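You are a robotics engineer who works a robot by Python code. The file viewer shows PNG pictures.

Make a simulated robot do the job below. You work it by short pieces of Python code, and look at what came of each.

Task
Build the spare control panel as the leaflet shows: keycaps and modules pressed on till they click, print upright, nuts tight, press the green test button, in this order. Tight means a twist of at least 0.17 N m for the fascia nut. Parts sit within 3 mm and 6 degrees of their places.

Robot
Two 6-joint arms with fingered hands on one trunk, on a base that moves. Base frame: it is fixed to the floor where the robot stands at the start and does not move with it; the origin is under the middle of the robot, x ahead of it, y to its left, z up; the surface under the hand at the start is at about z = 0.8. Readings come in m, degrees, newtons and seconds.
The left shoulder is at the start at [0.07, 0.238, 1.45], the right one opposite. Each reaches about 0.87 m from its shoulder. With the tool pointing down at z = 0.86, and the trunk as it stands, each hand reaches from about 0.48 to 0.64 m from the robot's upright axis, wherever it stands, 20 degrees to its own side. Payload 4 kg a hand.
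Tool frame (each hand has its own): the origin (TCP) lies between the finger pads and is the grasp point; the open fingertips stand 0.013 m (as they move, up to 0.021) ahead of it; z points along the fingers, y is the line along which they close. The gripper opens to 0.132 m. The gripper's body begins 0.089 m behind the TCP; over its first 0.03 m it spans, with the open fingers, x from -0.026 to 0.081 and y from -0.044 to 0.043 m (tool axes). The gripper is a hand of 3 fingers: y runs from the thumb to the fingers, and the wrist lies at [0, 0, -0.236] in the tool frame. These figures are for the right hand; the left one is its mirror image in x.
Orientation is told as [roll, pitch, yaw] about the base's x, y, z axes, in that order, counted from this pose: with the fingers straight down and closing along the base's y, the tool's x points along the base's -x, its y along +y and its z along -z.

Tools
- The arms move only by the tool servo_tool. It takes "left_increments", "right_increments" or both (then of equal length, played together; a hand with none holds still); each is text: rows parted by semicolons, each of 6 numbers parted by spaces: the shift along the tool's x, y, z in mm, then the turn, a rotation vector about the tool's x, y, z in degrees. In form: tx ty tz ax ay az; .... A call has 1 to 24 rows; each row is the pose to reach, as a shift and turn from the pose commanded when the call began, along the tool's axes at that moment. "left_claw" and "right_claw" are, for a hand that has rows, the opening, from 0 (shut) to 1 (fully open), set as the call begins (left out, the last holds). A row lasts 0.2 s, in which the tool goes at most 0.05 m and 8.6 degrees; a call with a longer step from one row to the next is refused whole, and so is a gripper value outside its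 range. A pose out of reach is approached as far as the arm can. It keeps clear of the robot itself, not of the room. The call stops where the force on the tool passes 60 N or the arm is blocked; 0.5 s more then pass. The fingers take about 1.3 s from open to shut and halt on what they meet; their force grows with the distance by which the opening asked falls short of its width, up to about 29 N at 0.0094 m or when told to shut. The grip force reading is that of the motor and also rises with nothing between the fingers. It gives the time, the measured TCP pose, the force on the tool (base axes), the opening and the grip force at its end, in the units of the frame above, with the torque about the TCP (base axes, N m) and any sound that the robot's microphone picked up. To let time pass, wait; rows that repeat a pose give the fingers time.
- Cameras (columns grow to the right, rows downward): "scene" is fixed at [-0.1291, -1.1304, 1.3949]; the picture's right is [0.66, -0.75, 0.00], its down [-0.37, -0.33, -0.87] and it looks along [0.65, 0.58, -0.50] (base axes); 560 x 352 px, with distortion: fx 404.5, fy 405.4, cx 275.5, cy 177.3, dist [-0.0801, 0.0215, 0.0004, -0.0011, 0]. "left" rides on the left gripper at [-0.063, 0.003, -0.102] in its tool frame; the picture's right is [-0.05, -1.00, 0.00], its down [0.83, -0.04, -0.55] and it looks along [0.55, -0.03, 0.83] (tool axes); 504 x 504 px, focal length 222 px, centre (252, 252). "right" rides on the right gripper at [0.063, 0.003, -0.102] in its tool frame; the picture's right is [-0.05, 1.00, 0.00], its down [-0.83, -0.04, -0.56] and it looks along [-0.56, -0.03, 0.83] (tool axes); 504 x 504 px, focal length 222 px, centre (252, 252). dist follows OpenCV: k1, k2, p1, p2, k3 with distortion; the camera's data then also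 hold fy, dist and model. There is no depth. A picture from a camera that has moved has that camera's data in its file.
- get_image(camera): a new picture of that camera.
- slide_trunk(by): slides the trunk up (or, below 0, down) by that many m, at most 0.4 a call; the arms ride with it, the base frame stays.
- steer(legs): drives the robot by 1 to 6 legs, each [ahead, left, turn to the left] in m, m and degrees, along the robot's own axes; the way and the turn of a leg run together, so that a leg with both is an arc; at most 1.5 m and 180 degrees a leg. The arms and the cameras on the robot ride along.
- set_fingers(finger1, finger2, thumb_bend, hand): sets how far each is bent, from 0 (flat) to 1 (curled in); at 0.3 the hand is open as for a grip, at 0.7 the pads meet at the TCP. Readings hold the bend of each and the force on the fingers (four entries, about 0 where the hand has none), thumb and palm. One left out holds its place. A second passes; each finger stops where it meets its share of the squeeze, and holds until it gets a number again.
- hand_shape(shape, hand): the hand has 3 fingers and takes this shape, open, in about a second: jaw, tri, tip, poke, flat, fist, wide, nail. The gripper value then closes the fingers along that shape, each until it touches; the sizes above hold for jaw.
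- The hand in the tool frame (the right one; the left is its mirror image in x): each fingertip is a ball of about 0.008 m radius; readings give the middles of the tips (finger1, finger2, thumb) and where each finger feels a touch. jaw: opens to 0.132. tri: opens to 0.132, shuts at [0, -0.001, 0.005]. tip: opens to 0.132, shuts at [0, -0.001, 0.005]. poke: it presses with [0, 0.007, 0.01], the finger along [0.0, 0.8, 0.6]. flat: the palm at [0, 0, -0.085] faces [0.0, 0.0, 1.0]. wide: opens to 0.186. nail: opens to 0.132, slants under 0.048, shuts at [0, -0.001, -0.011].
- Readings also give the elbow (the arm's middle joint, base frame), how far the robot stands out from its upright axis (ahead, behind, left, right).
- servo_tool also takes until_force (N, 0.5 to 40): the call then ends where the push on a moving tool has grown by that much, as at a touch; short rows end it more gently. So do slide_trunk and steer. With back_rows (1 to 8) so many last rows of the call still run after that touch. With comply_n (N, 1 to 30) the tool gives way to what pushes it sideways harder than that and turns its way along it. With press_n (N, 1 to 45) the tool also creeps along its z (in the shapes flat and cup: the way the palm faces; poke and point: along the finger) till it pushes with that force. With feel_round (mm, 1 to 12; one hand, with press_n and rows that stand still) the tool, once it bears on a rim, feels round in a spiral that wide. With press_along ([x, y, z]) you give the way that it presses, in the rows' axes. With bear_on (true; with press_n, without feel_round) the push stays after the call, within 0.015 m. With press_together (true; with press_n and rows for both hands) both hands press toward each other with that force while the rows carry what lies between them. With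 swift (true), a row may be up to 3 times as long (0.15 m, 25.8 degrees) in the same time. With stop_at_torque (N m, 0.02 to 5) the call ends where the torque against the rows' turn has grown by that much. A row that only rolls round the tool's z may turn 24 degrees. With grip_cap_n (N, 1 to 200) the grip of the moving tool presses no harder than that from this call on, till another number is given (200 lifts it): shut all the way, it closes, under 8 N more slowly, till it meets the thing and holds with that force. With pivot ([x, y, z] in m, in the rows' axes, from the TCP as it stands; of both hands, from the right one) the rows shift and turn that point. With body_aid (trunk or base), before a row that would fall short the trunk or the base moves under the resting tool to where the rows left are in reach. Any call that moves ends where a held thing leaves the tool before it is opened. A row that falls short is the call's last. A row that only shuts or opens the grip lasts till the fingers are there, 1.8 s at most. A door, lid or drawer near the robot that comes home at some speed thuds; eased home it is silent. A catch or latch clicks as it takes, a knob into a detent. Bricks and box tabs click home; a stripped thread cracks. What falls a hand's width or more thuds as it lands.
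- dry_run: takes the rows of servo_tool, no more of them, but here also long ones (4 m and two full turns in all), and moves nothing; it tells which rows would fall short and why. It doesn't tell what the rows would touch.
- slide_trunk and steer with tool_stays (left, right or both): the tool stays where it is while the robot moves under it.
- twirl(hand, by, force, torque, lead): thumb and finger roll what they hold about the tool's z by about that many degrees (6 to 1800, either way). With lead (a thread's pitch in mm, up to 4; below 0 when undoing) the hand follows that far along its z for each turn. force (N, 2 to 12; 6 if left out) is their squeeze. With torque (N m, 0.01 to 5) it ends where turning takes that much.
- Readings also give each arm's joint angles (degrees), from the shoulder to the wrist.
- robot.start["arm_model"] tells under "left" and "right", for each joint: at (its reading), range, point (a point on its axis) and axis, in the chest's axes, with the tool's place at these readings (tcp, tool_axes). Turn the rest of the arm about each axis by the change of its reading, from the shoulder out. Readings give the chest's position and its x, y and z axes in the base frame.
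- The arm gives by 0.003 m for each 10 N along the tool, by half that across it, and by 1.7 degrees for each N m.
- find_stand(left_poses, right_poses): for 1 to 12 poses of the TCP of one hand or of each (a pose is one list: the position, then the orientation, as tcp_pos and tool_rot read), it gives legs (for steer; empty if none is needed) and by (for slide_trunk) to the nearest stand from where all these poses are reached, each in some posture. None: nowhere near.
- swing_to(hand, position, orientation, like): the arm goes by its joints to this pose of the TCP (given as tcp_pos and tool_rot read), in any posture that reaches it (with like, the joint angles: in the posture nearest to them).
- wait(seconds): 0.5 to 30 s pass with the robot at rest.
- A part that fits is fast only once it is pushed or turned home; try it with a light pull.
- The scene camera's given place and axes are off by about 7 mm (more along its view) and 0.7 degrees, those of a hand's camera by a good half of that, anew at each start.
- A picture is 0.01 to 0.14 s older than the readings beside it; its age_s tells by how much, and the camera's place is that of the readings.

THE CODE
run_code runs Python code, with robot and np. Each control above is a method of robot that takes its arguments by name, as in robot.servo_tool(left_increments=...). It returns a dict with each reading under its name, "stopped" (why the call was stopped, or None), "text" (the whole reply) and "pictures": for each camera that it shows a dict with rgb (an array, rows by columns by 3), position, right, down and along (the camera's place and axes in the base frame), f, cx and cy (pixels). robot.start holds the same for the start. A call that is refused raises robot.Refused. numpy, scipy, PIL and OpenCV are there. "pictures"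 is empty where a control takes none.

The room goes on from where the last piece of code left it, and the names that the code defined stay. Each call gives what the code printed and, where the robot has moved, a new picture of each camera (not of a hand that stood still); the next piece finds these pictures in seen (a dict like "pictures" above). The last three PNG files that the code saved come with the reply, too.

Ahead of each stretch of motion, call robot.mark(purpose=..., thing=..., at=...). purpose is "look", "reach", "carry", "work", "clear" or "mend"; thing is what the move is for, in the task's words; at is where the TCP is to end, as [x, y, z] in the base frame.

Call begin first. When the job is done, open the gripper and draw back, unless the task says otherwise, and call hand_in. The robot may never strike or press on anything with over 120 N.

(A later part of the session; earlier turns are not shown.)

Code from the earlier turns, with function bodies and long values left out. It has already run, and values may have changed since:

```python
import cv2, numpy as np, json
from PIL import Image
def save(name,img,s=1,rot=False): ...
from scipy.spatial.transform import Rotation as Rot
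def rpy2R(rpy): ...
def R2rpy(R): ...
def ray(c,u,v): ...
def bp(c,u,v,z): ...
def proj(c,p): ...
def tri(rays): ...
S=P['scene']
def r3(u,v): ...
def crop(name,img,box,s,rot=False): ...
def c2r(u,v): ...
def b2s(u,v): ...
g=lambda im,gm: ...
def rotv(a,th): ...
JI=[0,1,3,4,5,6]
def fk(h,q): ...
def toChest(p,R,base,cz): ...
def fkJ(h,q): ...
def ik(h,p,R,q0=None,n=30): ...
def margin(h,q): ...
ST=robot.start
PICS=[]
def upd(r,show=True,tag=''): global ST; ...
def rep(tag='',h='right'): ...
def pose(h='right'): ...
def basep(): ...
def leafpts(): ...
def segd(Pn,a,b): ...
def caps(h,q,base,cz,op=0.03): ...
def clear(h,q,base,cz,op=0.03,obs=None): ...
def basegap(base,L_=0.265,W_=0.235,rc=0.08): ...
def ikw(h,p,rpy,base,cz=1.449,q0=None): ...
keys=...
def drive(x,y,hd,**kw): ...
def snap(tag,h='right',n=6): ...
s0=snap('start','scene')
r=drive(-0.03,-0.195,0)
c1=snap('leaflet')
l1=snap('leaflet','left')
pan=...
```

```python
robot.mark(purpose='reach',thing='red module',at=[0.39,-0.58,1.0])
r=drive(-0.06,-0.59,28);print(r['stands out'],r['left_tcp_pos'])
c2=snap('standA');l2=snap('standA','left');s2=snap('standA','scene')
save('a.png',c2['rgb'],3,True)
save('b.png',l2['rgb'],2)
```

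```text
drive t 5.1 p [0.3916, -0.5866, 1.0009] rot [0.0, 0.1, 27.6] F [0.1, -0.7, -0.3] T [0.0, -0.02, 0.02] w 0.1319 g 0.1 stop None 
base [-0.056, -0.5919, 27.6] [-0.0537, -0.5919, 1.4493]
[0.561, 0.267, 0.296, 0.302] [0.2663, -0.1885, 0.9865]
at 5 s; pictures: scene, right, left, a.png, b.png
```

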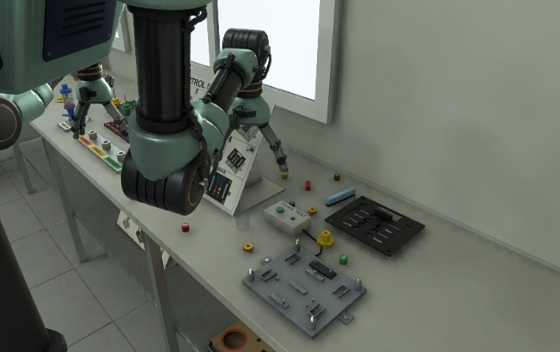

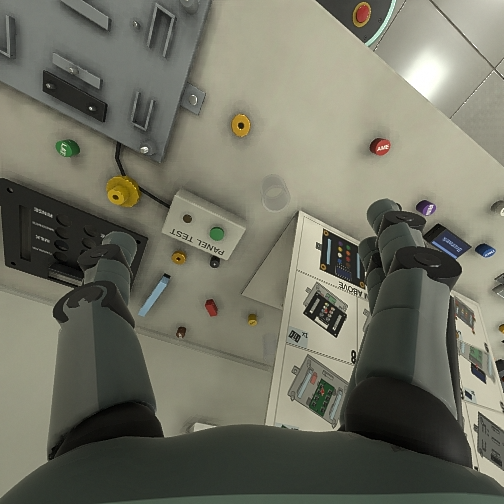

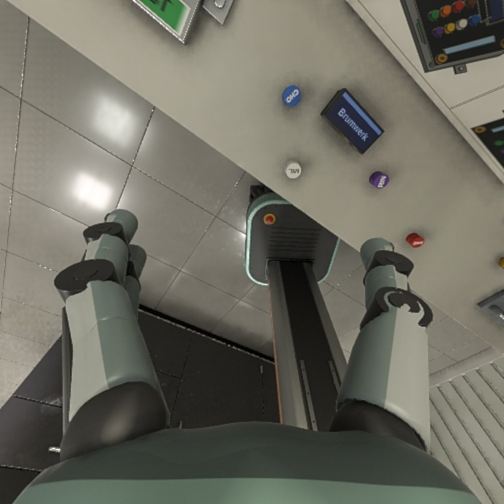

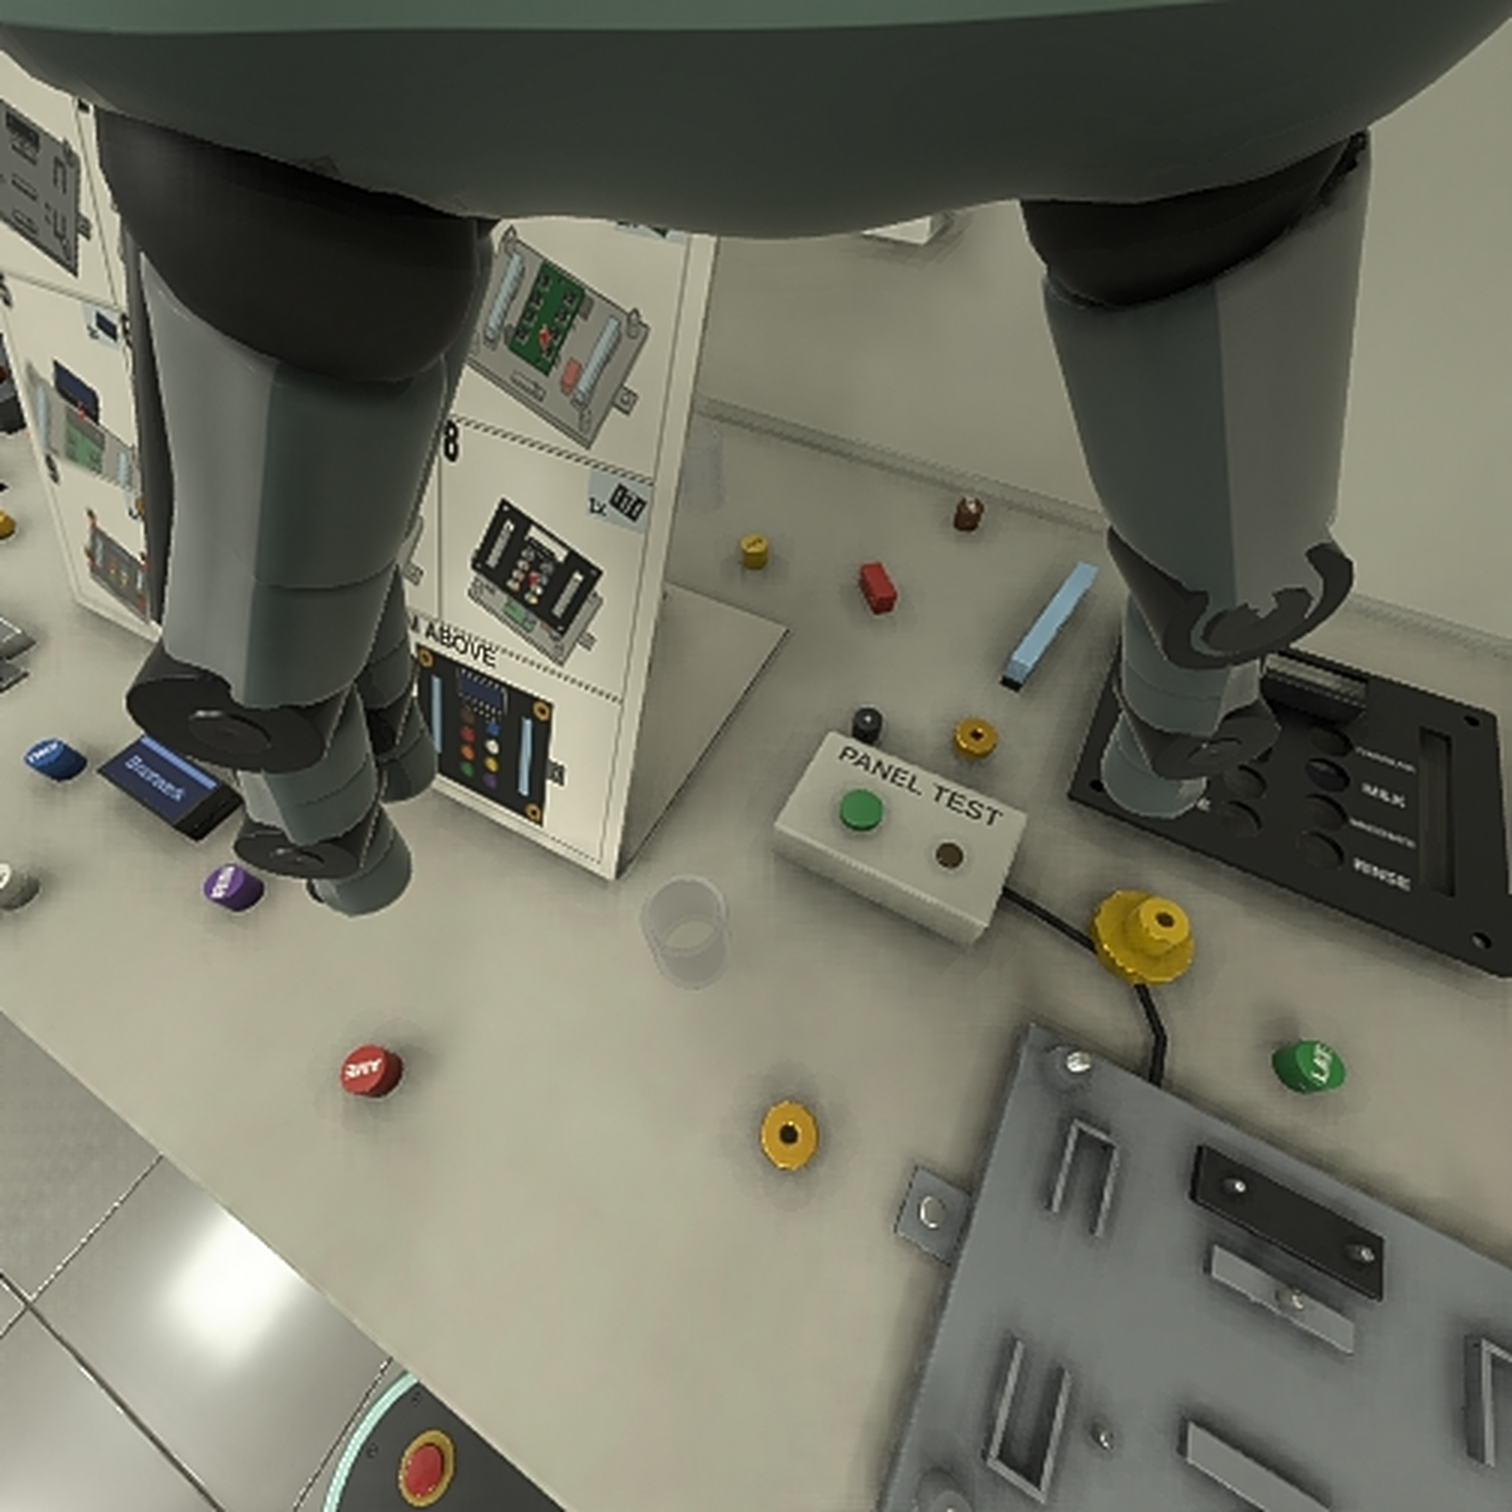

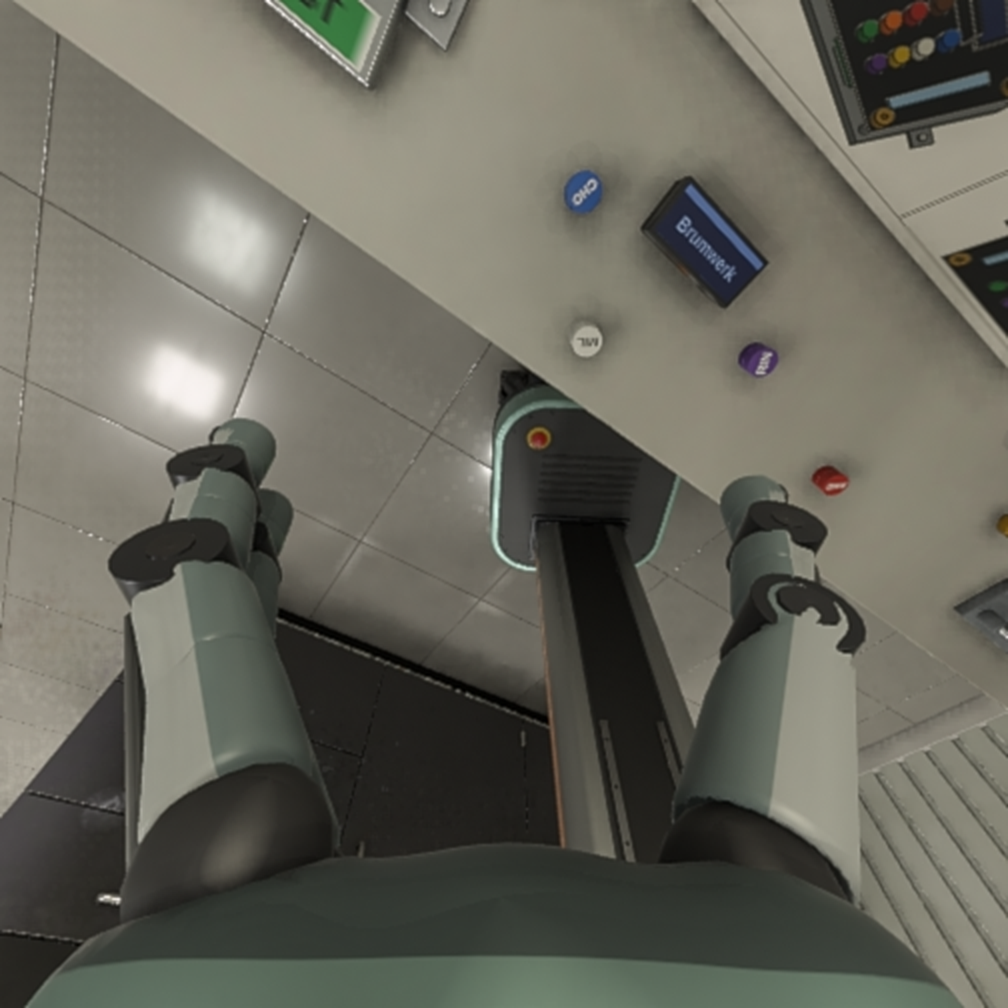

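```python
from PIL import ImageDraw
CAL={'right':np.zeros(6),'left':np.zeros(6)}
NOM={}
def nomcam(c):
    R=c['R'];Rc=np.stack([c['right'],c['down'],c['along']],1)
    return R.T@(c['position']-c['p']),R.T@Rc
for c in PICS:
    if c['h']!='scene': print(c['tag'],c['h'],nomcam(c)[0],Rot.from_matrix(nomcam(c)[1]).as_rotvec(degrees=True))
def cam(c):
    if c['h']=='scene' or c['h'] not in NOM: return c
    t,Rn=NOM[c['h']];x=CAL[c['h']];d=c.get('dp',np.zeros(6))
    R=Rot.from_rotvec(d[3:]).as_matrix()@c['R'];p=c['p']+d[:3]
    Rc=R@Rot.from_rotvec(x[3:]).as_matrix()@Rn
    return {'position':p+R@(t+x[:3]),'right':Rc[:,0],'down':Rc[:,1],'along':Rc[:,2],'f':c['f'],'cx':c['cx']-0.5,'cy':c['cy']-0.5}
def topview(c,ctr,half,z,res=0.0002,yaw=0,grid=0.01,gam=1.0,name=None,marks=None,lab=True):
    # up = +x (turned by yaw), right = -y
    hx,hy=(half,half) if np.isscalar(half) else half
    nx=int(round(2*hx/res));ny=int(round(2*hy/res));cs,sn=np.cos(np.radians(yaw)),np.sin(np.radians(yaw))
    a=hx-(np.arange(nx)+.5)*res;b=hy-(np.arange(ny)+.5)*res
    A,B=np.meshgrid(a,b,indexing='ij')
    Pn=np.stack([ctr[0]+A*cs-B*sn,ctr[1]+A*sn+B*cs,np.full_like(A,z)],-1)
    uv=proj(cam(c),Pn.reshape(-1,3)).reshape(nx,ny,2).astype(np.float32)
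    im=cv2.remap(c['rgbf'],uv[...,0],uv[...,1],cv2.INTER_CUBIC)
    if name is None and not grid: return im
    im=(255*(np.clip(im,0,255)/255)**gam).astype(np.uint8);I=Image.fromarray(im);D=ImageDraw.Draw(I,'RGBA')
    if grid:
        ox,oy=(ctr[0],ctr[1]) if yaw==0 else (0,0)
        for g_ in np.arange(np.ceil((ox-hx)/grid),np.floor((ox+hx)/grid)+1)*grid:
            v=(hx-(g_-ox))/res;D.line([(0,v),(ny,v)],fill=(0,255,255,45))
            if lab:D.text((2,v),'%.0f'%(g_*1000),fill=(255,255,0,255))
        for g_ in np.arange(np.ceil((oy-hy)/grid),np.floor((oy+hy)/grid)+1)*grid:
            u=(hy-(g_-oy))/res;D.line([(u,0),(u,nx)],fill=(0,255,255,45))
            if lab:D.text((u+2,2),'%.0f'%(g_*1000),fill=(255,255,0,255))
    for m in (marks or []):
        m=np.atleast_2d(m);d=m[:,:2]-np.array(ctr[:2]);aa=d[:,0]*cs+d[:,1]*sn;bb=-d[:,0]*sn+d[:,1]*cs
        xy=[((hy-b_)/res,(hx-a_)/res) for a_,b_ in zip(aa,bb)]
        if len(xy)==1: u,v=xy[0];D.line([(u-6,v),(u+6,v)],fill=(255,0,255,255));D.line([(u,v-6),(u,v+6)],fill=(255,0,255,255))
        else: D.line(xy,fill=(255,0,255,200))
    if name: I.save(name)
    return I
def hcat(ims,name):
    W=sum(i.width for i in ims)+5*len(ims);H=max(i.height for i in ims);o=Image.new('RGB',(W,H));x=0
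    for i in ims: o.paste(i,(x,0));x+=i.width+5
    o.save(name);return o
def zoom(c,u,v,hw,s,name=None,gam=1.0,polys=None,pts=None,rot=True):
    # crop around pixel (u,v), turned by 180 deg, with pixel labels
    hu,hv=(hw,hw) if np.isscalar(hw) else hw
    sg=-1 if rot else 1;nu=int(2*hu*s);nv=int(2*hv*s)
    U,V=np.meshgrid(u+sg*((np.arange(nu)+.5)/s-hu),v+sg*((np.arange(nv)+.5)/s-hv))
    im=cv2.remap(c['rgbf'],U.astype(np.float32),V.astype(np.float32),cv2.INTER_CUBIC)
    I=Image.fromarray((255*(np.clip(im,0,255)/255)**gam).astype(np.uint8));D=ImageDraw.Draw(I,'RGBA')
    f=lambda a,b:((sg*(a-u)+hu)*s-.5,(sg*(b-v)+hv)*s-.5)
    st=10 if s>=4 else 20
    for a in range(int((u-hu)//st+1)*st,int(u+hu),st): x=f(a,v)[0];D.line([(x,0),(x,8)],fill=(255,255,0,255));D.text((x+2,2),str(a),fill=(255,255,0,255))
    for b in range(int((v-hv)//st+1)*st,int(v+hv),st): y=f(u,b)[1];D.line([(0,y),(8,y)],fill=(255,255,0,255));D.text((2,y+1),str(b),fill=(255,255,0,255))
    for pl in (polys or []):
        D.line([f(*q) for q in proj(cam(c),np.array(pl))],fill=(255,0,255,190))
    for q in (proj(cam(c),np.array(pts)) if pts is not None else []):
        x,y=f(*q);D.line([(x-5,y),(x+5,y)],fill=(0,255,255,255));D.line([(x,y-5),(x,y+5)],fill=(0,255,255,255))
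    if name:I.save(name)
    return I
topview(c2,(0.62,-0.64),(0.19,0.26),0.812,res=0.0004,grid=0.02,name='a.png',gam=0.8)
topview(s0,(0.62,-0.64),(0.19,0.26),0.812,res=0.0004,grid=0.02,name='b.png',gam=0.7)
```

```text
start right [ 0.0617  0.0052 -0.1033] [-25.7729 -27.2119  89.8855]
start left [-0.0602  0.0025 -0.1002] [-25.8905  27.3716 -89.9614]
start right [ 0.0617  0.0052 -0.1033] [-25.7729 -27.2119  89.8855]
start left [-0.0602  0.0025 -0.1002] [-25.8905  27.3716 -89.9614]
leaflet right [ 0.0622  0.0048 -0.1024] [-25.9027 -27.1234  89.8412]
leaflet left [-0.0624  0.0026 -0.1012] [-25.8741  27.2172 -90.0807]
standA right [ 0.0619  0.0026 -0.1011] [-25.8905 -27.2811  89.8899]
standA left [-0.0628  0.0046 -0.0994] [-25.9771  27.3758 -90.0027]
at 5 s; pictures: a.png, b.png
```

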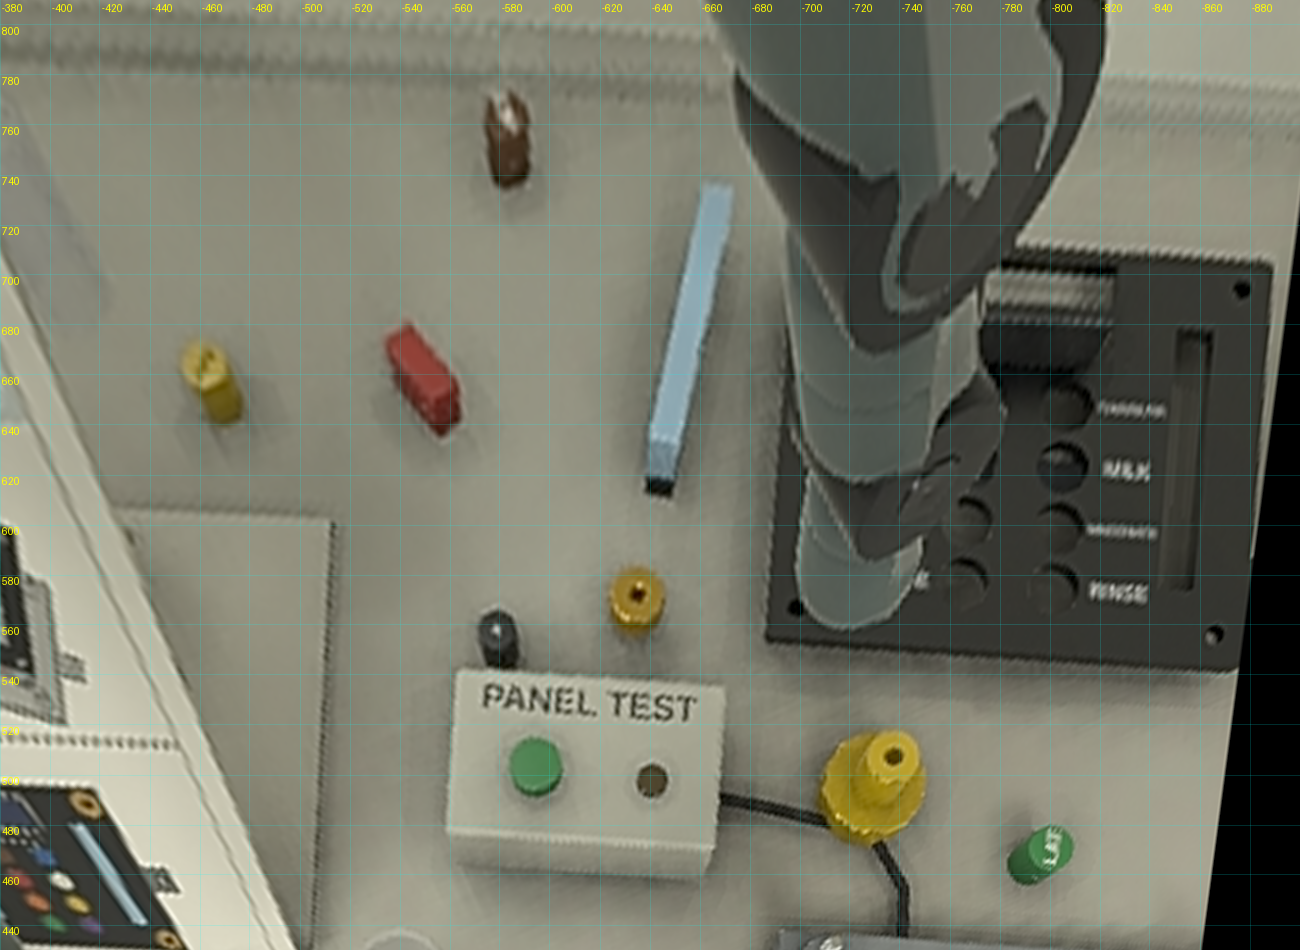

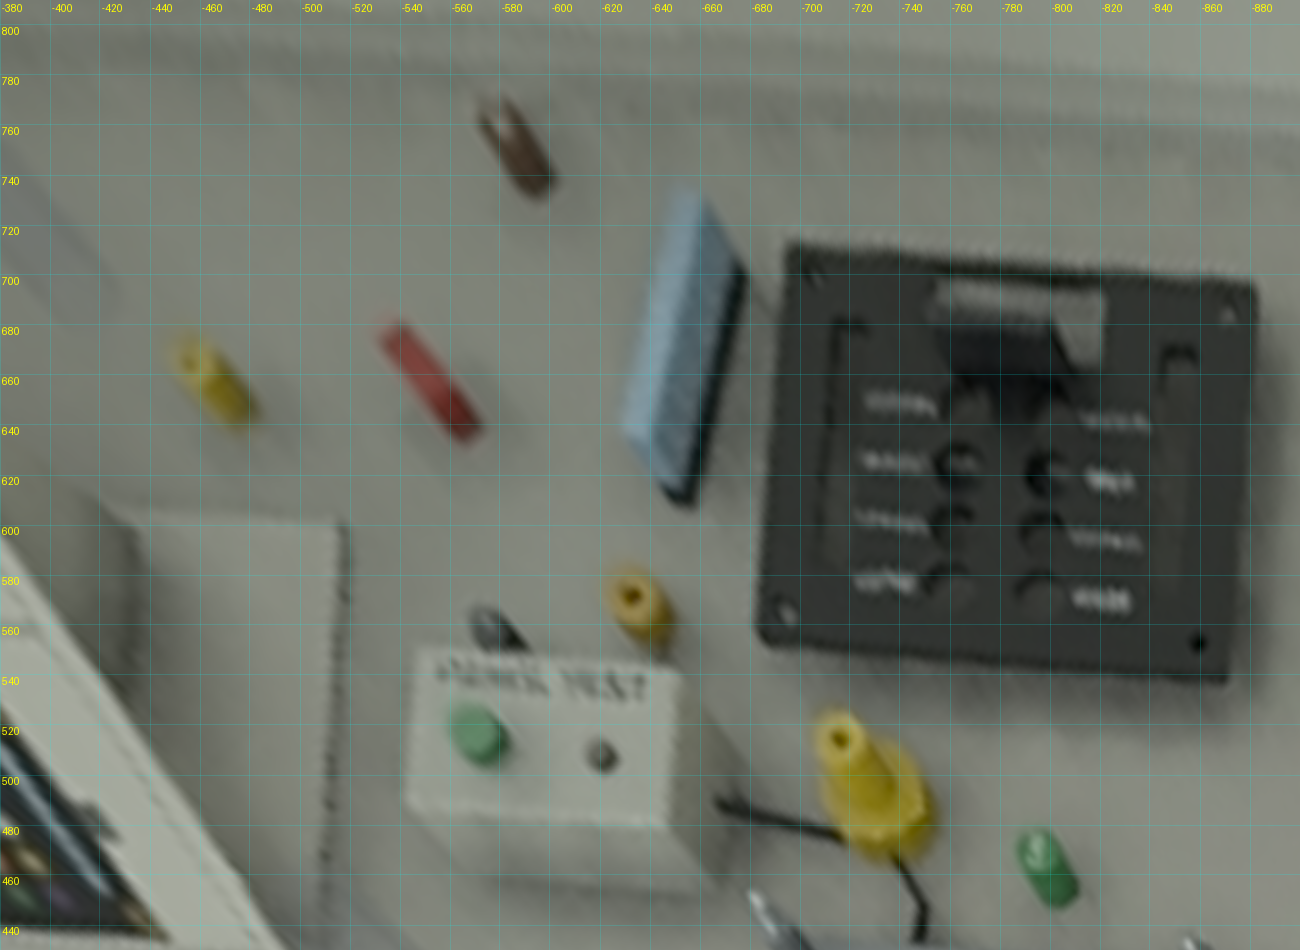

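```python
for h in ('right','left'):
    cs=[c for c in PICS if c['h']==h][1:]
    print(h,np.mean([nomcam(c)[0] for c in cs],0))
    NOM[h]=(np.array([0.063 if h=='right' else -0.063,0.003,-0.102]),Rot.from_matrix([nomcam(c)[1] for c in cs]).mean().as_matrix())
a=topview(c2,(0.355,-0.775),(0.1,0.125),0.810,res=0.00022,grid=0.01,gam=0.8,name='a.png')
b=topview(s0,(0.355,-0.775),(0.1,0.125),0.810,res=0.00022,grid=0.01,gam=0.6,name='b.png')
print('window',[bp(S,1000/3,368/3,z) for z in (0.93,0.95,0.97,1.0)])
print('window2',tri([ray(S,985/3,370/3),ray(cam(c2),*r3(925,243))]))
```

```text
right [ 0.0619  0.0042 -0.1023]
left [-0.0618  0.0032 -0.1003]
window [array([ 0.8412, -0.5034,  0.93  ]), array([ 0.7995, -0.5304,  0.95  ]), array([ 0.7577, -0.5573,  0.97  ]), array([ 0.6951, -0.5978,  1.    ])]
window2 (array([ 0.8127, -0.5041,  0.9387]), [1.9, 1.9])
at 5 s; pictures: a.png, b.png
```

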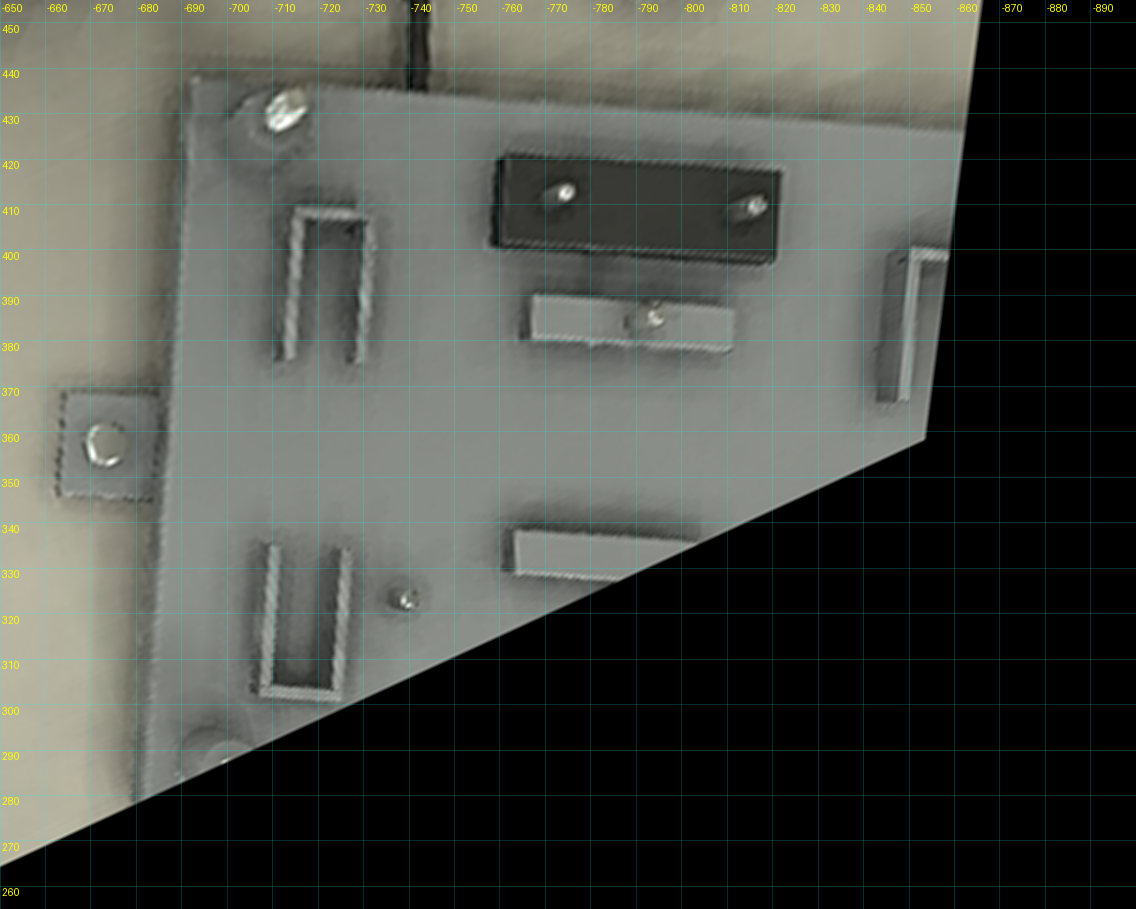

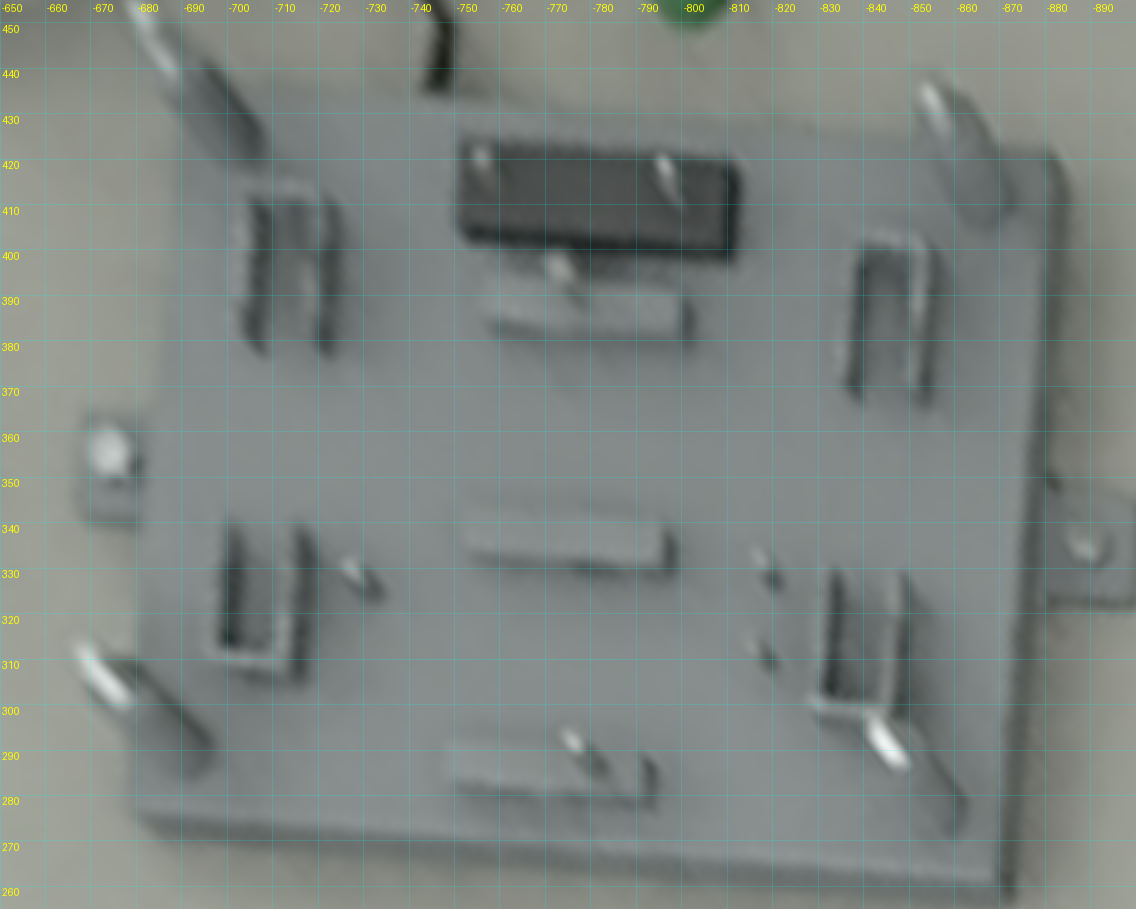

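```python
def toRob(p,b):
    return rotv(np.array([0,0,1.]),-np.radians(b[2]))[:2,:2]@(np.array(p)[:2]-b[:2])
b=basep()[0]
for z in (0.25,0.27): print(z,[toRob(bp(cam(l2),u/2,v/2,z),b) for u,v in [(492,500),(495,440),(510,405),(550,388),(500,558),(530,570),(650,560),(680,480)]])
for z in (0.05,0.1,0.15): print('wheel',z,[toRob(bp(cam(l2),u/2,v/2,z),b) for u,v in [(502,372),(528,372),(499,400),(492,425)]])
print('rim c1',[toRob(bp(cam(c1),u,v,0.26),c1['base'][0]) for u,v in [(239,2),(243,25),(252,34),(398,2),(390,25),(380,36)]])
print('c2 rim',[toRob(bp(cam(c2),*r3(u,v),0.26),b) for u,v in [(325,1505),(350,1420),(410,1372)]])
for hd,cz in ((50,1.40),(55,1.40),(55,1.42),(60,1.42),(60,1.449),(65,1.449)):
    bb=(-0.056,-0.592,hd);s=''
    for p,y in [([0.392,-0.587,1.0+cz-1.449],27.6),([0.55,-0.61,0.94],30),([0.645,-0.58,0.92],35),([0.658,-0.547,0.87],-57),([0.658,-0.547,0.815],-57),([0.553,-0.579,0.815],0),([0.675,-0.655,0.82],-14)]:
        q,e=ikw('right',p,[0,0,y],bb,cz);s+=' | %s %s'%(q[JI].round().astype(int).tolist() if e<1 else 'X%d'%e,clear('right',q,bb,cz))
    print(hd,cz,round(basegap(bb),3),s)
```

```text
0.25 [array([-0.0172,  0.2084]), array([0.1324, 0.2079]), array([0.2101, 0.1814]), array([0.2487, 0.106 ]), array([-0.1884,  0.182 ]), array([-0.2242,  0.1042]), array([-0.175 , -0.1911]), array([ 0.0573, -0.2023])]
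0.27 [array([-0.004 ,  0.2085]), array([0.142, 0.208]), array([0.2179, 0.1821]), array([0.2555, 0.1085]), array([-0.1711,  0.1827]), array([-0.206 ,  0.1068]), array([-0.1581, -0.1815]), array([ 0.0687, -0.1925])]
wheel 0.05 [array([0.2128, 0.1981]), array([0.216, 0.137]), array([0.1439, 0.2019]), array([0.0774, 0.2165])]
wheel 0.1 [array([0.2283, 0.1987]), array([0.2314, 0.1405]), array([0.1627, 0.2024]), array([0.0994, 0.2162])]
wheel 0.15 [array([0.2439, 0.1993]), array([0.2468, 0.1441]), array([0.1816, 0.2028]), array([0.1215, 0.2159])]
rim c1 [array([ 0.1169, -0.2259]), array([ 0.1603, -0.2185]), array([ 0.1793, -0.1949]), array([0.1379, 0.1895]), array([0.1805, 0.1812]), array([0.2013, 0.1599])]
c2 rim [array([0.1323, 0.1873]), array([0.1855, 0.181 ]), array([0.216, 0.134])]
50 1.4 0.016  | [-25, 45, 129, 41, -95, -41] (np.float64(0.11), 'f') | [-11, 56, 101, 54, -86, -61] (np.float64(0.056), 'f') | [14, 41, 73, 40, -91, -86] (np.float64(0.057), 'palm') | [23, 33, 56, 30, -84, 0] (np.float64(0.053), 'wrist') | [28, 29, 40, 26, -73, -6] (np.float64(0.034), 'fore2') | [0, 32, 78, 33, -80, -46] (np.float64(0.022), 'wrist') | [19, 40, 44, 39, -72, -55] (np.float64(0.128), 'wrist')
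55 1.4 0.022  | [-40, 72, 132, 51, -72, -21] (np.float64(0.11), 'f') | [-31, 79, 104, 71, -63, -50] (np.float64(0.056), 'f') | [3, 51, 77, 51, -85, -80] (np.float64(0.057), 'palm') | [15, 40, 61, 39, -82, 4] (np.float64(0.054), 'wrist') | [20, 35, 47, 34, -74, -2] (np.float64(0.036), 'fore2') | [-8, 40, 81, 41, -76, -41] (np.float64(0.022), 'wrist') | [9, 46, 48, 49, -70, -52] (np.float64(0.128), 'wrist')
55 1.42 0.022  | [-40, 72, 132, 51, -72, -21] (np.float64(0.119), 'f') | [-26, 69, 101, 64, -69, -54] (np.float64(0.056), 'f') | [4, 49, 74, 49, -83, -82] (np.float64(0.057), 'palm') | [16, 38, 57, 37, -80, 2] (np.float64(0.054), 'wrist') | [23, 33, 39, 33, -69, -5] (np.float64(0.035), 'fore2') | [-6, 37, 77, 39, -74, -43] (np.float64(0.022), 'wrist') | [13, 43, 41, 47, -67, -55] (np.float64(0.128), 'wrist')
60 1.42 0.03  | X81 (np.float64(0.171), 't') | X63 (np.float64(0.045), 'f') | [-9, 59, 76, 62, -75, -77] (np.float64(0.057), 'palm') | [6, 46, 61, 47, -76, 6] (np.float64(0.054), 'wrist') | [14, 39, 45, 41, -69, -2] (np.float64(0.037), 'fore2') | [-15, 44, 79, 46, -68, -38] (np.float64(0.022), 'wrist') | [2, 49, 44, 57, -64, -53] (np.float64(0.128), 'wrist')
60 1.449 0.03  | X81 (np.float64(0.183), 't') | [-42, 79, 99, 72, -51, -49] (np.float64(0.056), 'f') | [-5, 54, 71, 57, -74, -81] (np.float64(0.057), 'palm') | [10, 42, 53, 44, -73, 2] (np.float64(0.054), 'wrist') | [20, 36, 32, 39, -62, -8] (np.float64(0.034), 'fore2') | [-11, 40, 73, 43, -66, -42] (np.float64(0.022), 'wrist') | [11, 45, 30, 53, -60, -61] (np.float64(0.128), 'wrist')
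65 1.449 0.039  | X188 (np.float64(0.239), 'wrist') | X87 (np.float64(0.024), 'f') | [-20, 63, 73, 70, -64, -76] (np.float64(0.057), 'palm') | [0, 49, 57, 54, -69, 6] (np.float64(0.054), 'wrist') | [11, 41, 37, 48, -62, -5] (np.float64(0.036), 'fore2') | [-20, 45, 74, 51, -60, -38] (np.float64(0.022), 'wrist') | [1, 49, 33, 63, -57, -59] (np.float64(0.128), 'wrist')
at 5 s; pictures: none, as the robot has not moved
```

```python
def dense(wps,blend=0.03,n=400):
    # wps: rows [x,y,z,roll,pitch,yaw]; rounded corners
    W=np.array(wps,float);out=[]
    L_=[max(np.linalg.norm(W[i+1,:3]-W[i,:3]),1e-6) for i in range(len(W)-1)]
    cur=W[0]
    for i in range(1,len(W)):
        if i<len(W)-1:
            r=min(blend,L_[i-1]*0.5,L_[i]*0.5)
            a=W[i]+(W[i-1]-W[i])*r/L_[i-1];b=W[i]+(W[i+1]-W[i])*r/L_[i]
            t=np.linspace(0,1,60)[:,None];out.append(cur*(1-t)+a*t);out.append(a*(1-t)**2+2*t*(1-t)*W[i]+b*t*t);cur=b
        else:
            t=np.linspace(0,1,60)[:,None];out.append(cur*(1-t)+W[i]*t)
    return np.vstack(out)
def plan(wps,h='right',v=0.035,w=8.0,blend=0.03,nmin=2,start=None):
    s0=np.r_[ST[h+'_tcp_pos'],ST[h+'_tool_rot']].astype(float) if start is None else np.array(start,float)
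    wps=[np.array(x,float) for x in wps]
    s0[5]=s0[5]+360*np.round((wps[0][5]-s0[5])/360)
    D=dense([s0]+wps,blend)
    Rs=Rot.from_euler('xyz',D[:,3:],degrees=True)
    ds=np.maximum(np.linalg.norm(np.diff(D[:,:3],axis=0),axis=1)/v,np.degrees((Rs[:-1].inv()*Rs[1:]).magnitude())/w)
    s=np.r_[0,np.cumsum(ds+1e-9)];T=s[-1]
    N=max(nmin,int(np.ceil(T+0.9)))
    wt=np.ones(N)
    if N>=3: wt[0]=0.6;wt[-1]=0.5
    while T*wt.max()/wt.sum()>1.0: N+=1;wt=np.ones(N);wt[0]=0.6;wt[-1]=0.5
    u=np.cumsum(wt)/wt.sum()*T
    return np.stack([np.interp(u,s,D[:,k]) for k in range(6)],1)
def rowstr(path,p0,Rm0):
    rows=[]
    for x in path:
        t=Rm0.T@(x[:3]-p0)*1000;a=Rot.from_matrix(Rm0.T@rpy2R(x[3:])).as_rotvec(degrees=True)
        rows.append(' '.join('%.2f'%z for z in np.r_[t,a]))
    return ';'.join(rows)
def check(path,h='right',op=0.04,base=None,cz=None,q=None,verbose=True):
    b,cz0=basep();b=b if base is None else base;cz=cz0 if cz is None else cz
    q=np.array(ST[h+'_joint angles'],float) if q is None else q;worst=(9,'');mm=999;em=0;bad=[]
    for i,x in enumerate(path):
        q,e=ikw(h,x[:3],x[3:],b,cz,q);c=clear(h,q,b,cz,op);em=max(em,e);mm=min(mm,margin(h,q))
        if e>1: bad.append((i,int(e)))
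        if c[0]<worst[0]: worst=(float(c[0]),c[1],i)
    if verbose: print('rows',len(path),'ik err',round(em,1),bad,'joint margin',round(mm),'clear',worst,'q end',q[JI].round())
    return em,worst[0],q
def run(path,h='right',claw=None,tag='move',**kw):
    p0,Rm0=pose(h);i=0;n=len(path)
    k=int(np.ceil(n/24));sz=int(np.ceil(n/k))
    while i<n:
        seg=path[i:i+sz];a={h+'_increments':rowstr(seg,p0,Rm0)}
        if claw is not None and i==0: a[h+'_claw']=claw
        r=robot.servo_tool(**a,**kw);upd(r,False);rep(tag,h)
        if r['stopped']: break
        p0,Rm0=seg[-1][:3],rpy2R(seg[-1][3:]);i+=sz
    return r
def go(wps,h='right',claw=None,v=0.035,w=8.0,blend=0.03,minclear=0.008,op=0.04,tag='move',force=False,**kw):
    path=plan(wps,h,v,w,blend);e,c,_=check(path,h,op)
    if not force and (e>8 or c<minclear): raise RuntimeError('path check failed')
    return run(path,h,claw,tag,**kw)
robot.mark(purpose='reach',thing='red module',at=[0.658,-0.547,0.815])
r=robot.hand_shape(shape='tip',hand='right');upd(r,tag='shape');print(r['right_fingertips'],r['right_bend'])
r=robot.steer(legs=[[0,0,22.4]],tool_stays='right');upd(r,tag='turn');print(r['robot x, y, heading'],r['right_joint angles'])
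r=robot.slide_trunk(by=-0.05);upd(r,tag='trunk');print(r['chest position'],r['left_tcp_pos'])
c3=snap('standA2')
path=plan([[0.55,-0.612,0.94,0,0,30],[0.645,-0.585,0.92,0,0,30]]);check(path)
print(robot.dry_run(right_increments=rowstr(path,*pose()))['text'])
```

```text
shape t 6.0 p [0.3927, -0.5857, 1.0014] rot [0.0, 0.1, 27.6] F [0.3, 0.0, -0.6] T [0.02, -0.01, 0.0] w 0.1319 g 0.0 stop None 
[[0.0123, 0.0741, 0.005], [-0.0123, 0.0744, 0.0054], [-0.0001, -0.0751, 0.0047]] [0.3, 0.3, 0.3]
turn t 7.1 p [0.3924, -0.5859, 1.0002] rot [0.1, -0.2, 27.8] F [0.3, 0.0, -0.1] T [0.0, 0.02, 0.0] w 0.1319 g 0.1 stop None {'cut short': 'leg 1'}
[-0.055, -0.592, 30.3] [-1.9, -4.9, 0.0, 117.4, -5.3, -115.0, -89.9]
trunk t 8.4 p [0.3921, -0.5846, 0.9507] rot [0.1, -0.2, 27.8] F [-0.2, 0.1, 0.0] T [-0.03, -0.01, 0.0] w 0.1319 g 0.0 stop None 
[-0.0536, -0.5908, 1.4001] [0.2473, -0.1728, 0.9357]
rows 9 ik err 0.0 [] joint margin 0 clear (0.047, 'palm', 6) q end [ 41.  11.  49.   9. -91. -97.]
every row is in reach
right fingertips at the last pose, as now bent (base frame): [[0.596, -0.528, 0.916], [0.617, -0.517, 0.916], [0.681, -0.652, 0.917]]
at 8 s; pictures: scene, right, left
```

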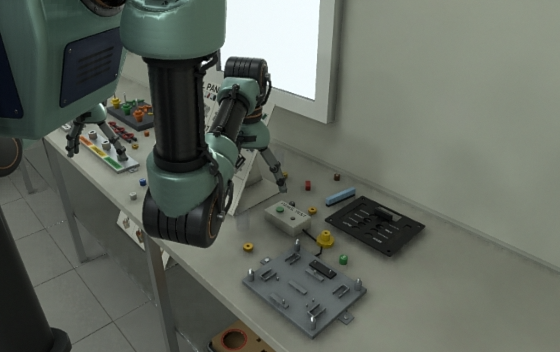

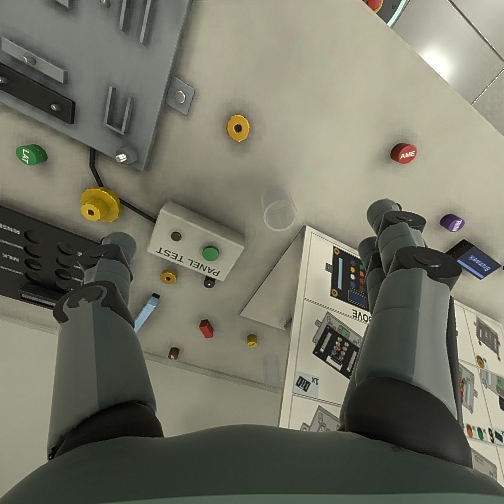

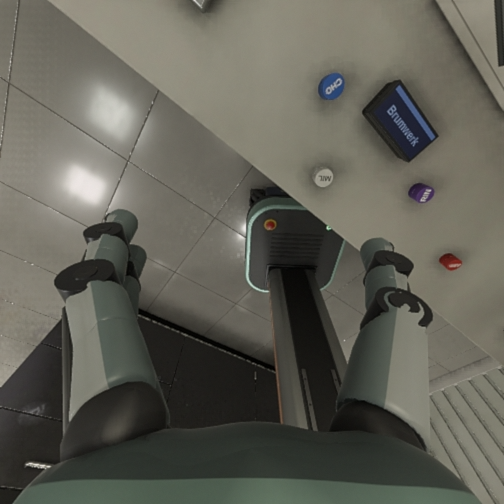

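```python
robot.mark(purpose='reach',thing='red module',at=[0.658,-0.547,0.815])
r=run(path,claw=0.36);print(r['right_fingertips'],r['right_bend'],r['right_joint angles'],r['chest position'])
c4=snap('look_red')
save('a.png',c4['rgb'],3,True)
```

```text
move t 11.2 p [0.643, -0.5885, 0.9195] rot [-0.1, -0.1, 29.8] F [-0.6, -0.1, 0.7] T [-0.02, 0.01, -0.02] w 0.0477 g 0.1 stop None {"right joints allow a turn about the tool's z of": [270.0, -70.0]}
[[0.0119, 0.0322, 0.0052], [-0.0121, 0.0322, 0.0049], [0.0002, -0.0324, 0.0039]] [0.56, 0.56, 0.56] [38.8, 11.9, 0.0, 53.0, 9.2, -92.1, -96.8] [-0.0529, -0.5896, 1.4]
at 11 s; pictures: scene, right, a.png
```

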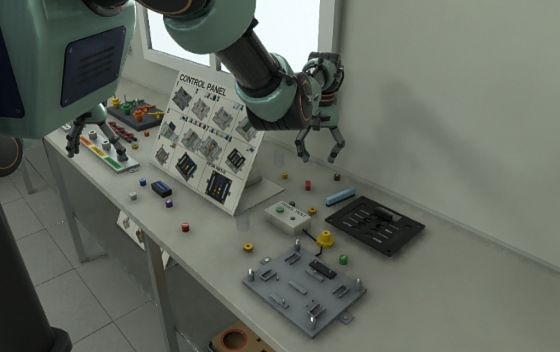

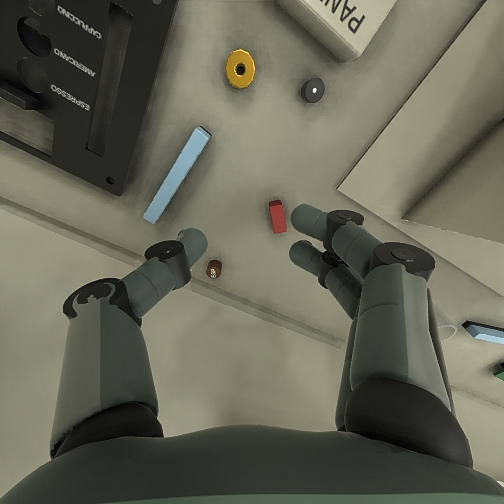

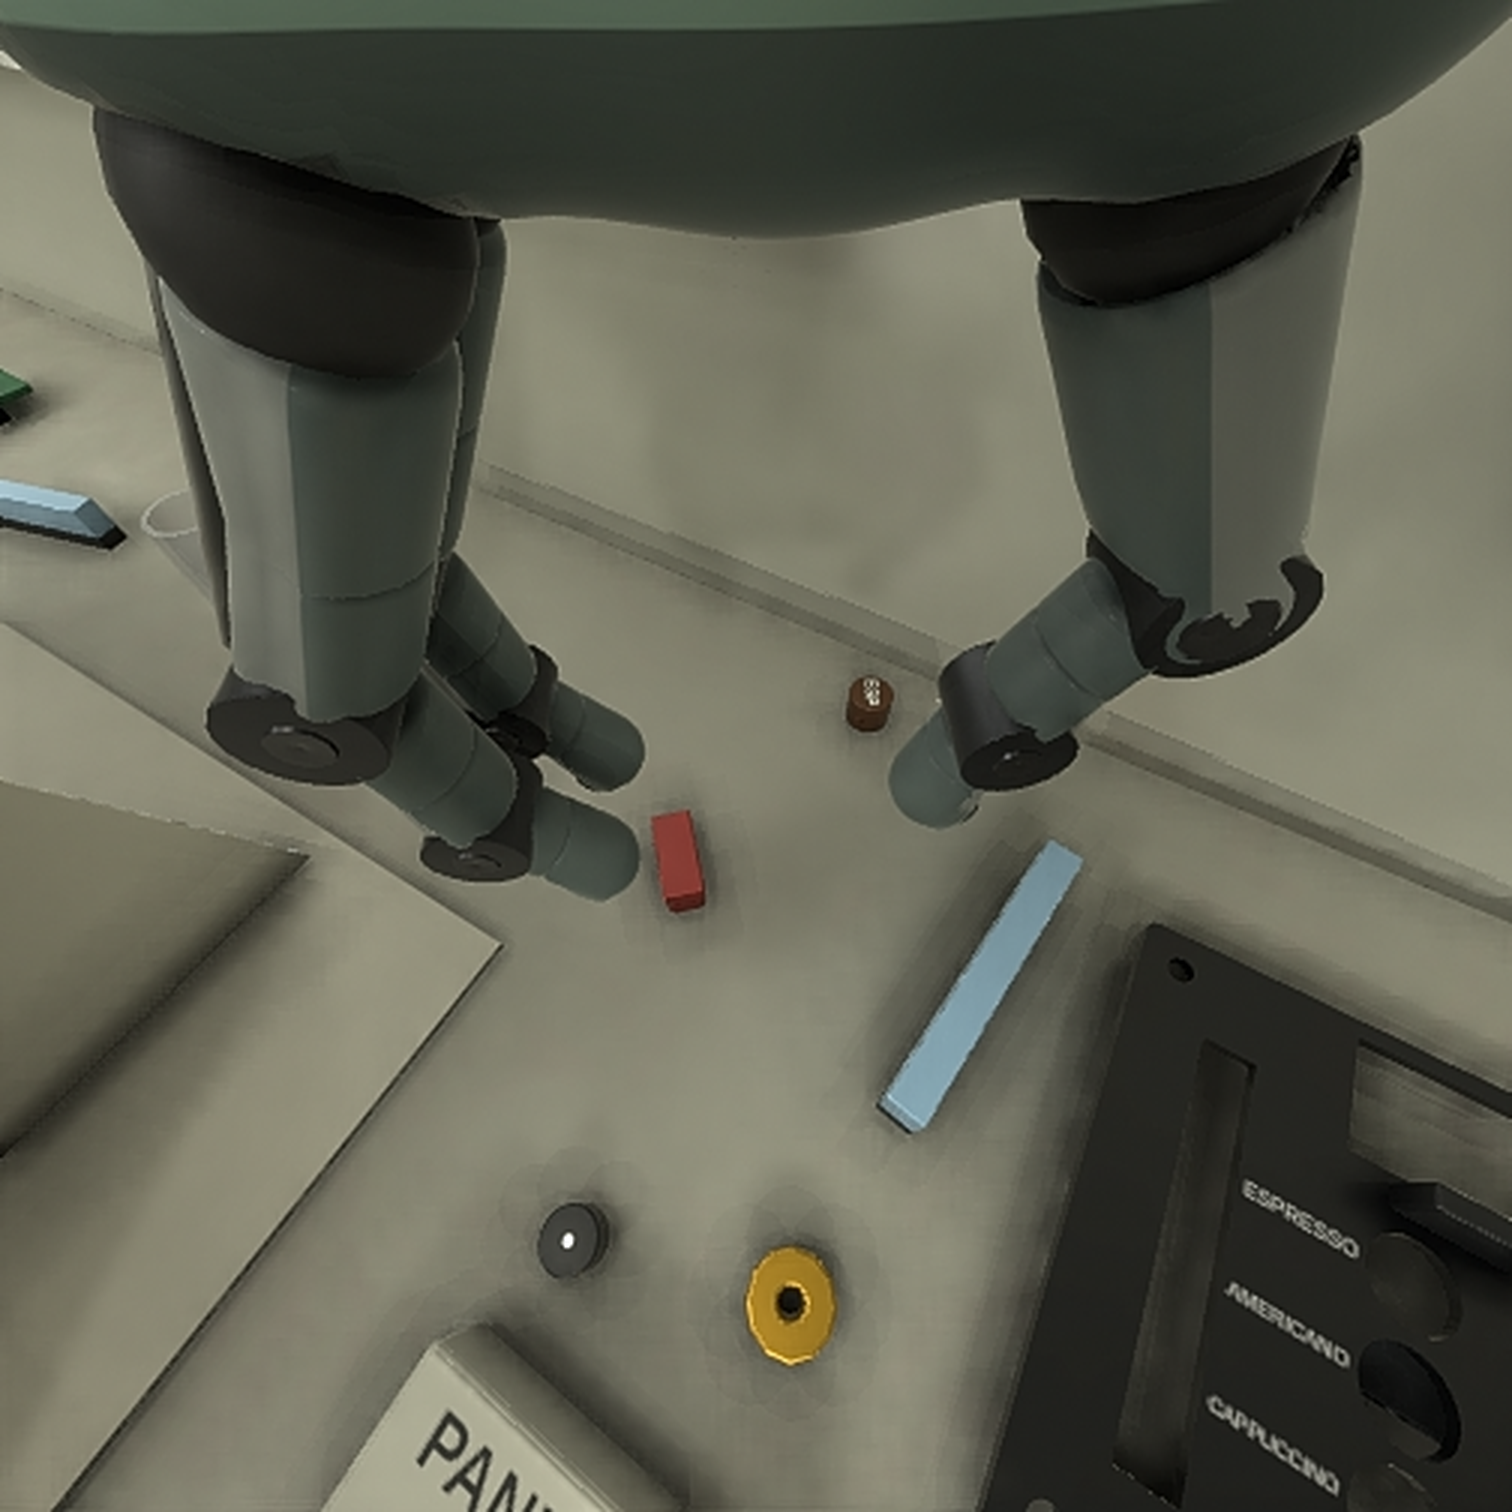

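```python
def tipsW(c): return c['p']+c['tips']@c['R'].T
def circ3(ctr,r,axis=(0,0,1),n=40):
    axis=np.array(axis,float);axis/=np.linalg.norm(axis);a=np.cross(axis,[1,0.3,0.1]);a/=np.linalg.norm(a);b=np.cross(axis,a)
    t=np.linspace(0,2*np.pi,n)[:,None];return np.array(ctr)+r*(np.cos(t)*a+np.sin(t)*b)
def ballsil(c,ctr,r=0.008):
    d=ctr-cam(c)['position'];D=np.linalg.norm(d);return circ3(ctr-d*(r/D)**2,r*np.sqrt(1-(r/D)**2),d)
print(proj(cam(c4),tipsW(c4)))
zoom(c4,250,232,(80,50),9,'a.png',polys=[ballsil(c4,t) for t in tipsW(c4)],pts=tipsW(c4),gam=0.8)
zoom(c2,250,232,(160,50),5,'b.png',polys=[ballsil(c2,t) for t in tipsW(c2)],pts=tipsW(c2),gam=0.8)
topview(c4,(0.64,-0.60),(0.13,0.14),0.812,res=0.0002,grid=0.01,name='c.png',gam=0.8)
```

```text
[[311.7236 217.1257]
 [307.687  254.928 ]
 [193.9018 242.49  ]]
at 11 s; pictures: a.png, b.png, c.png
```

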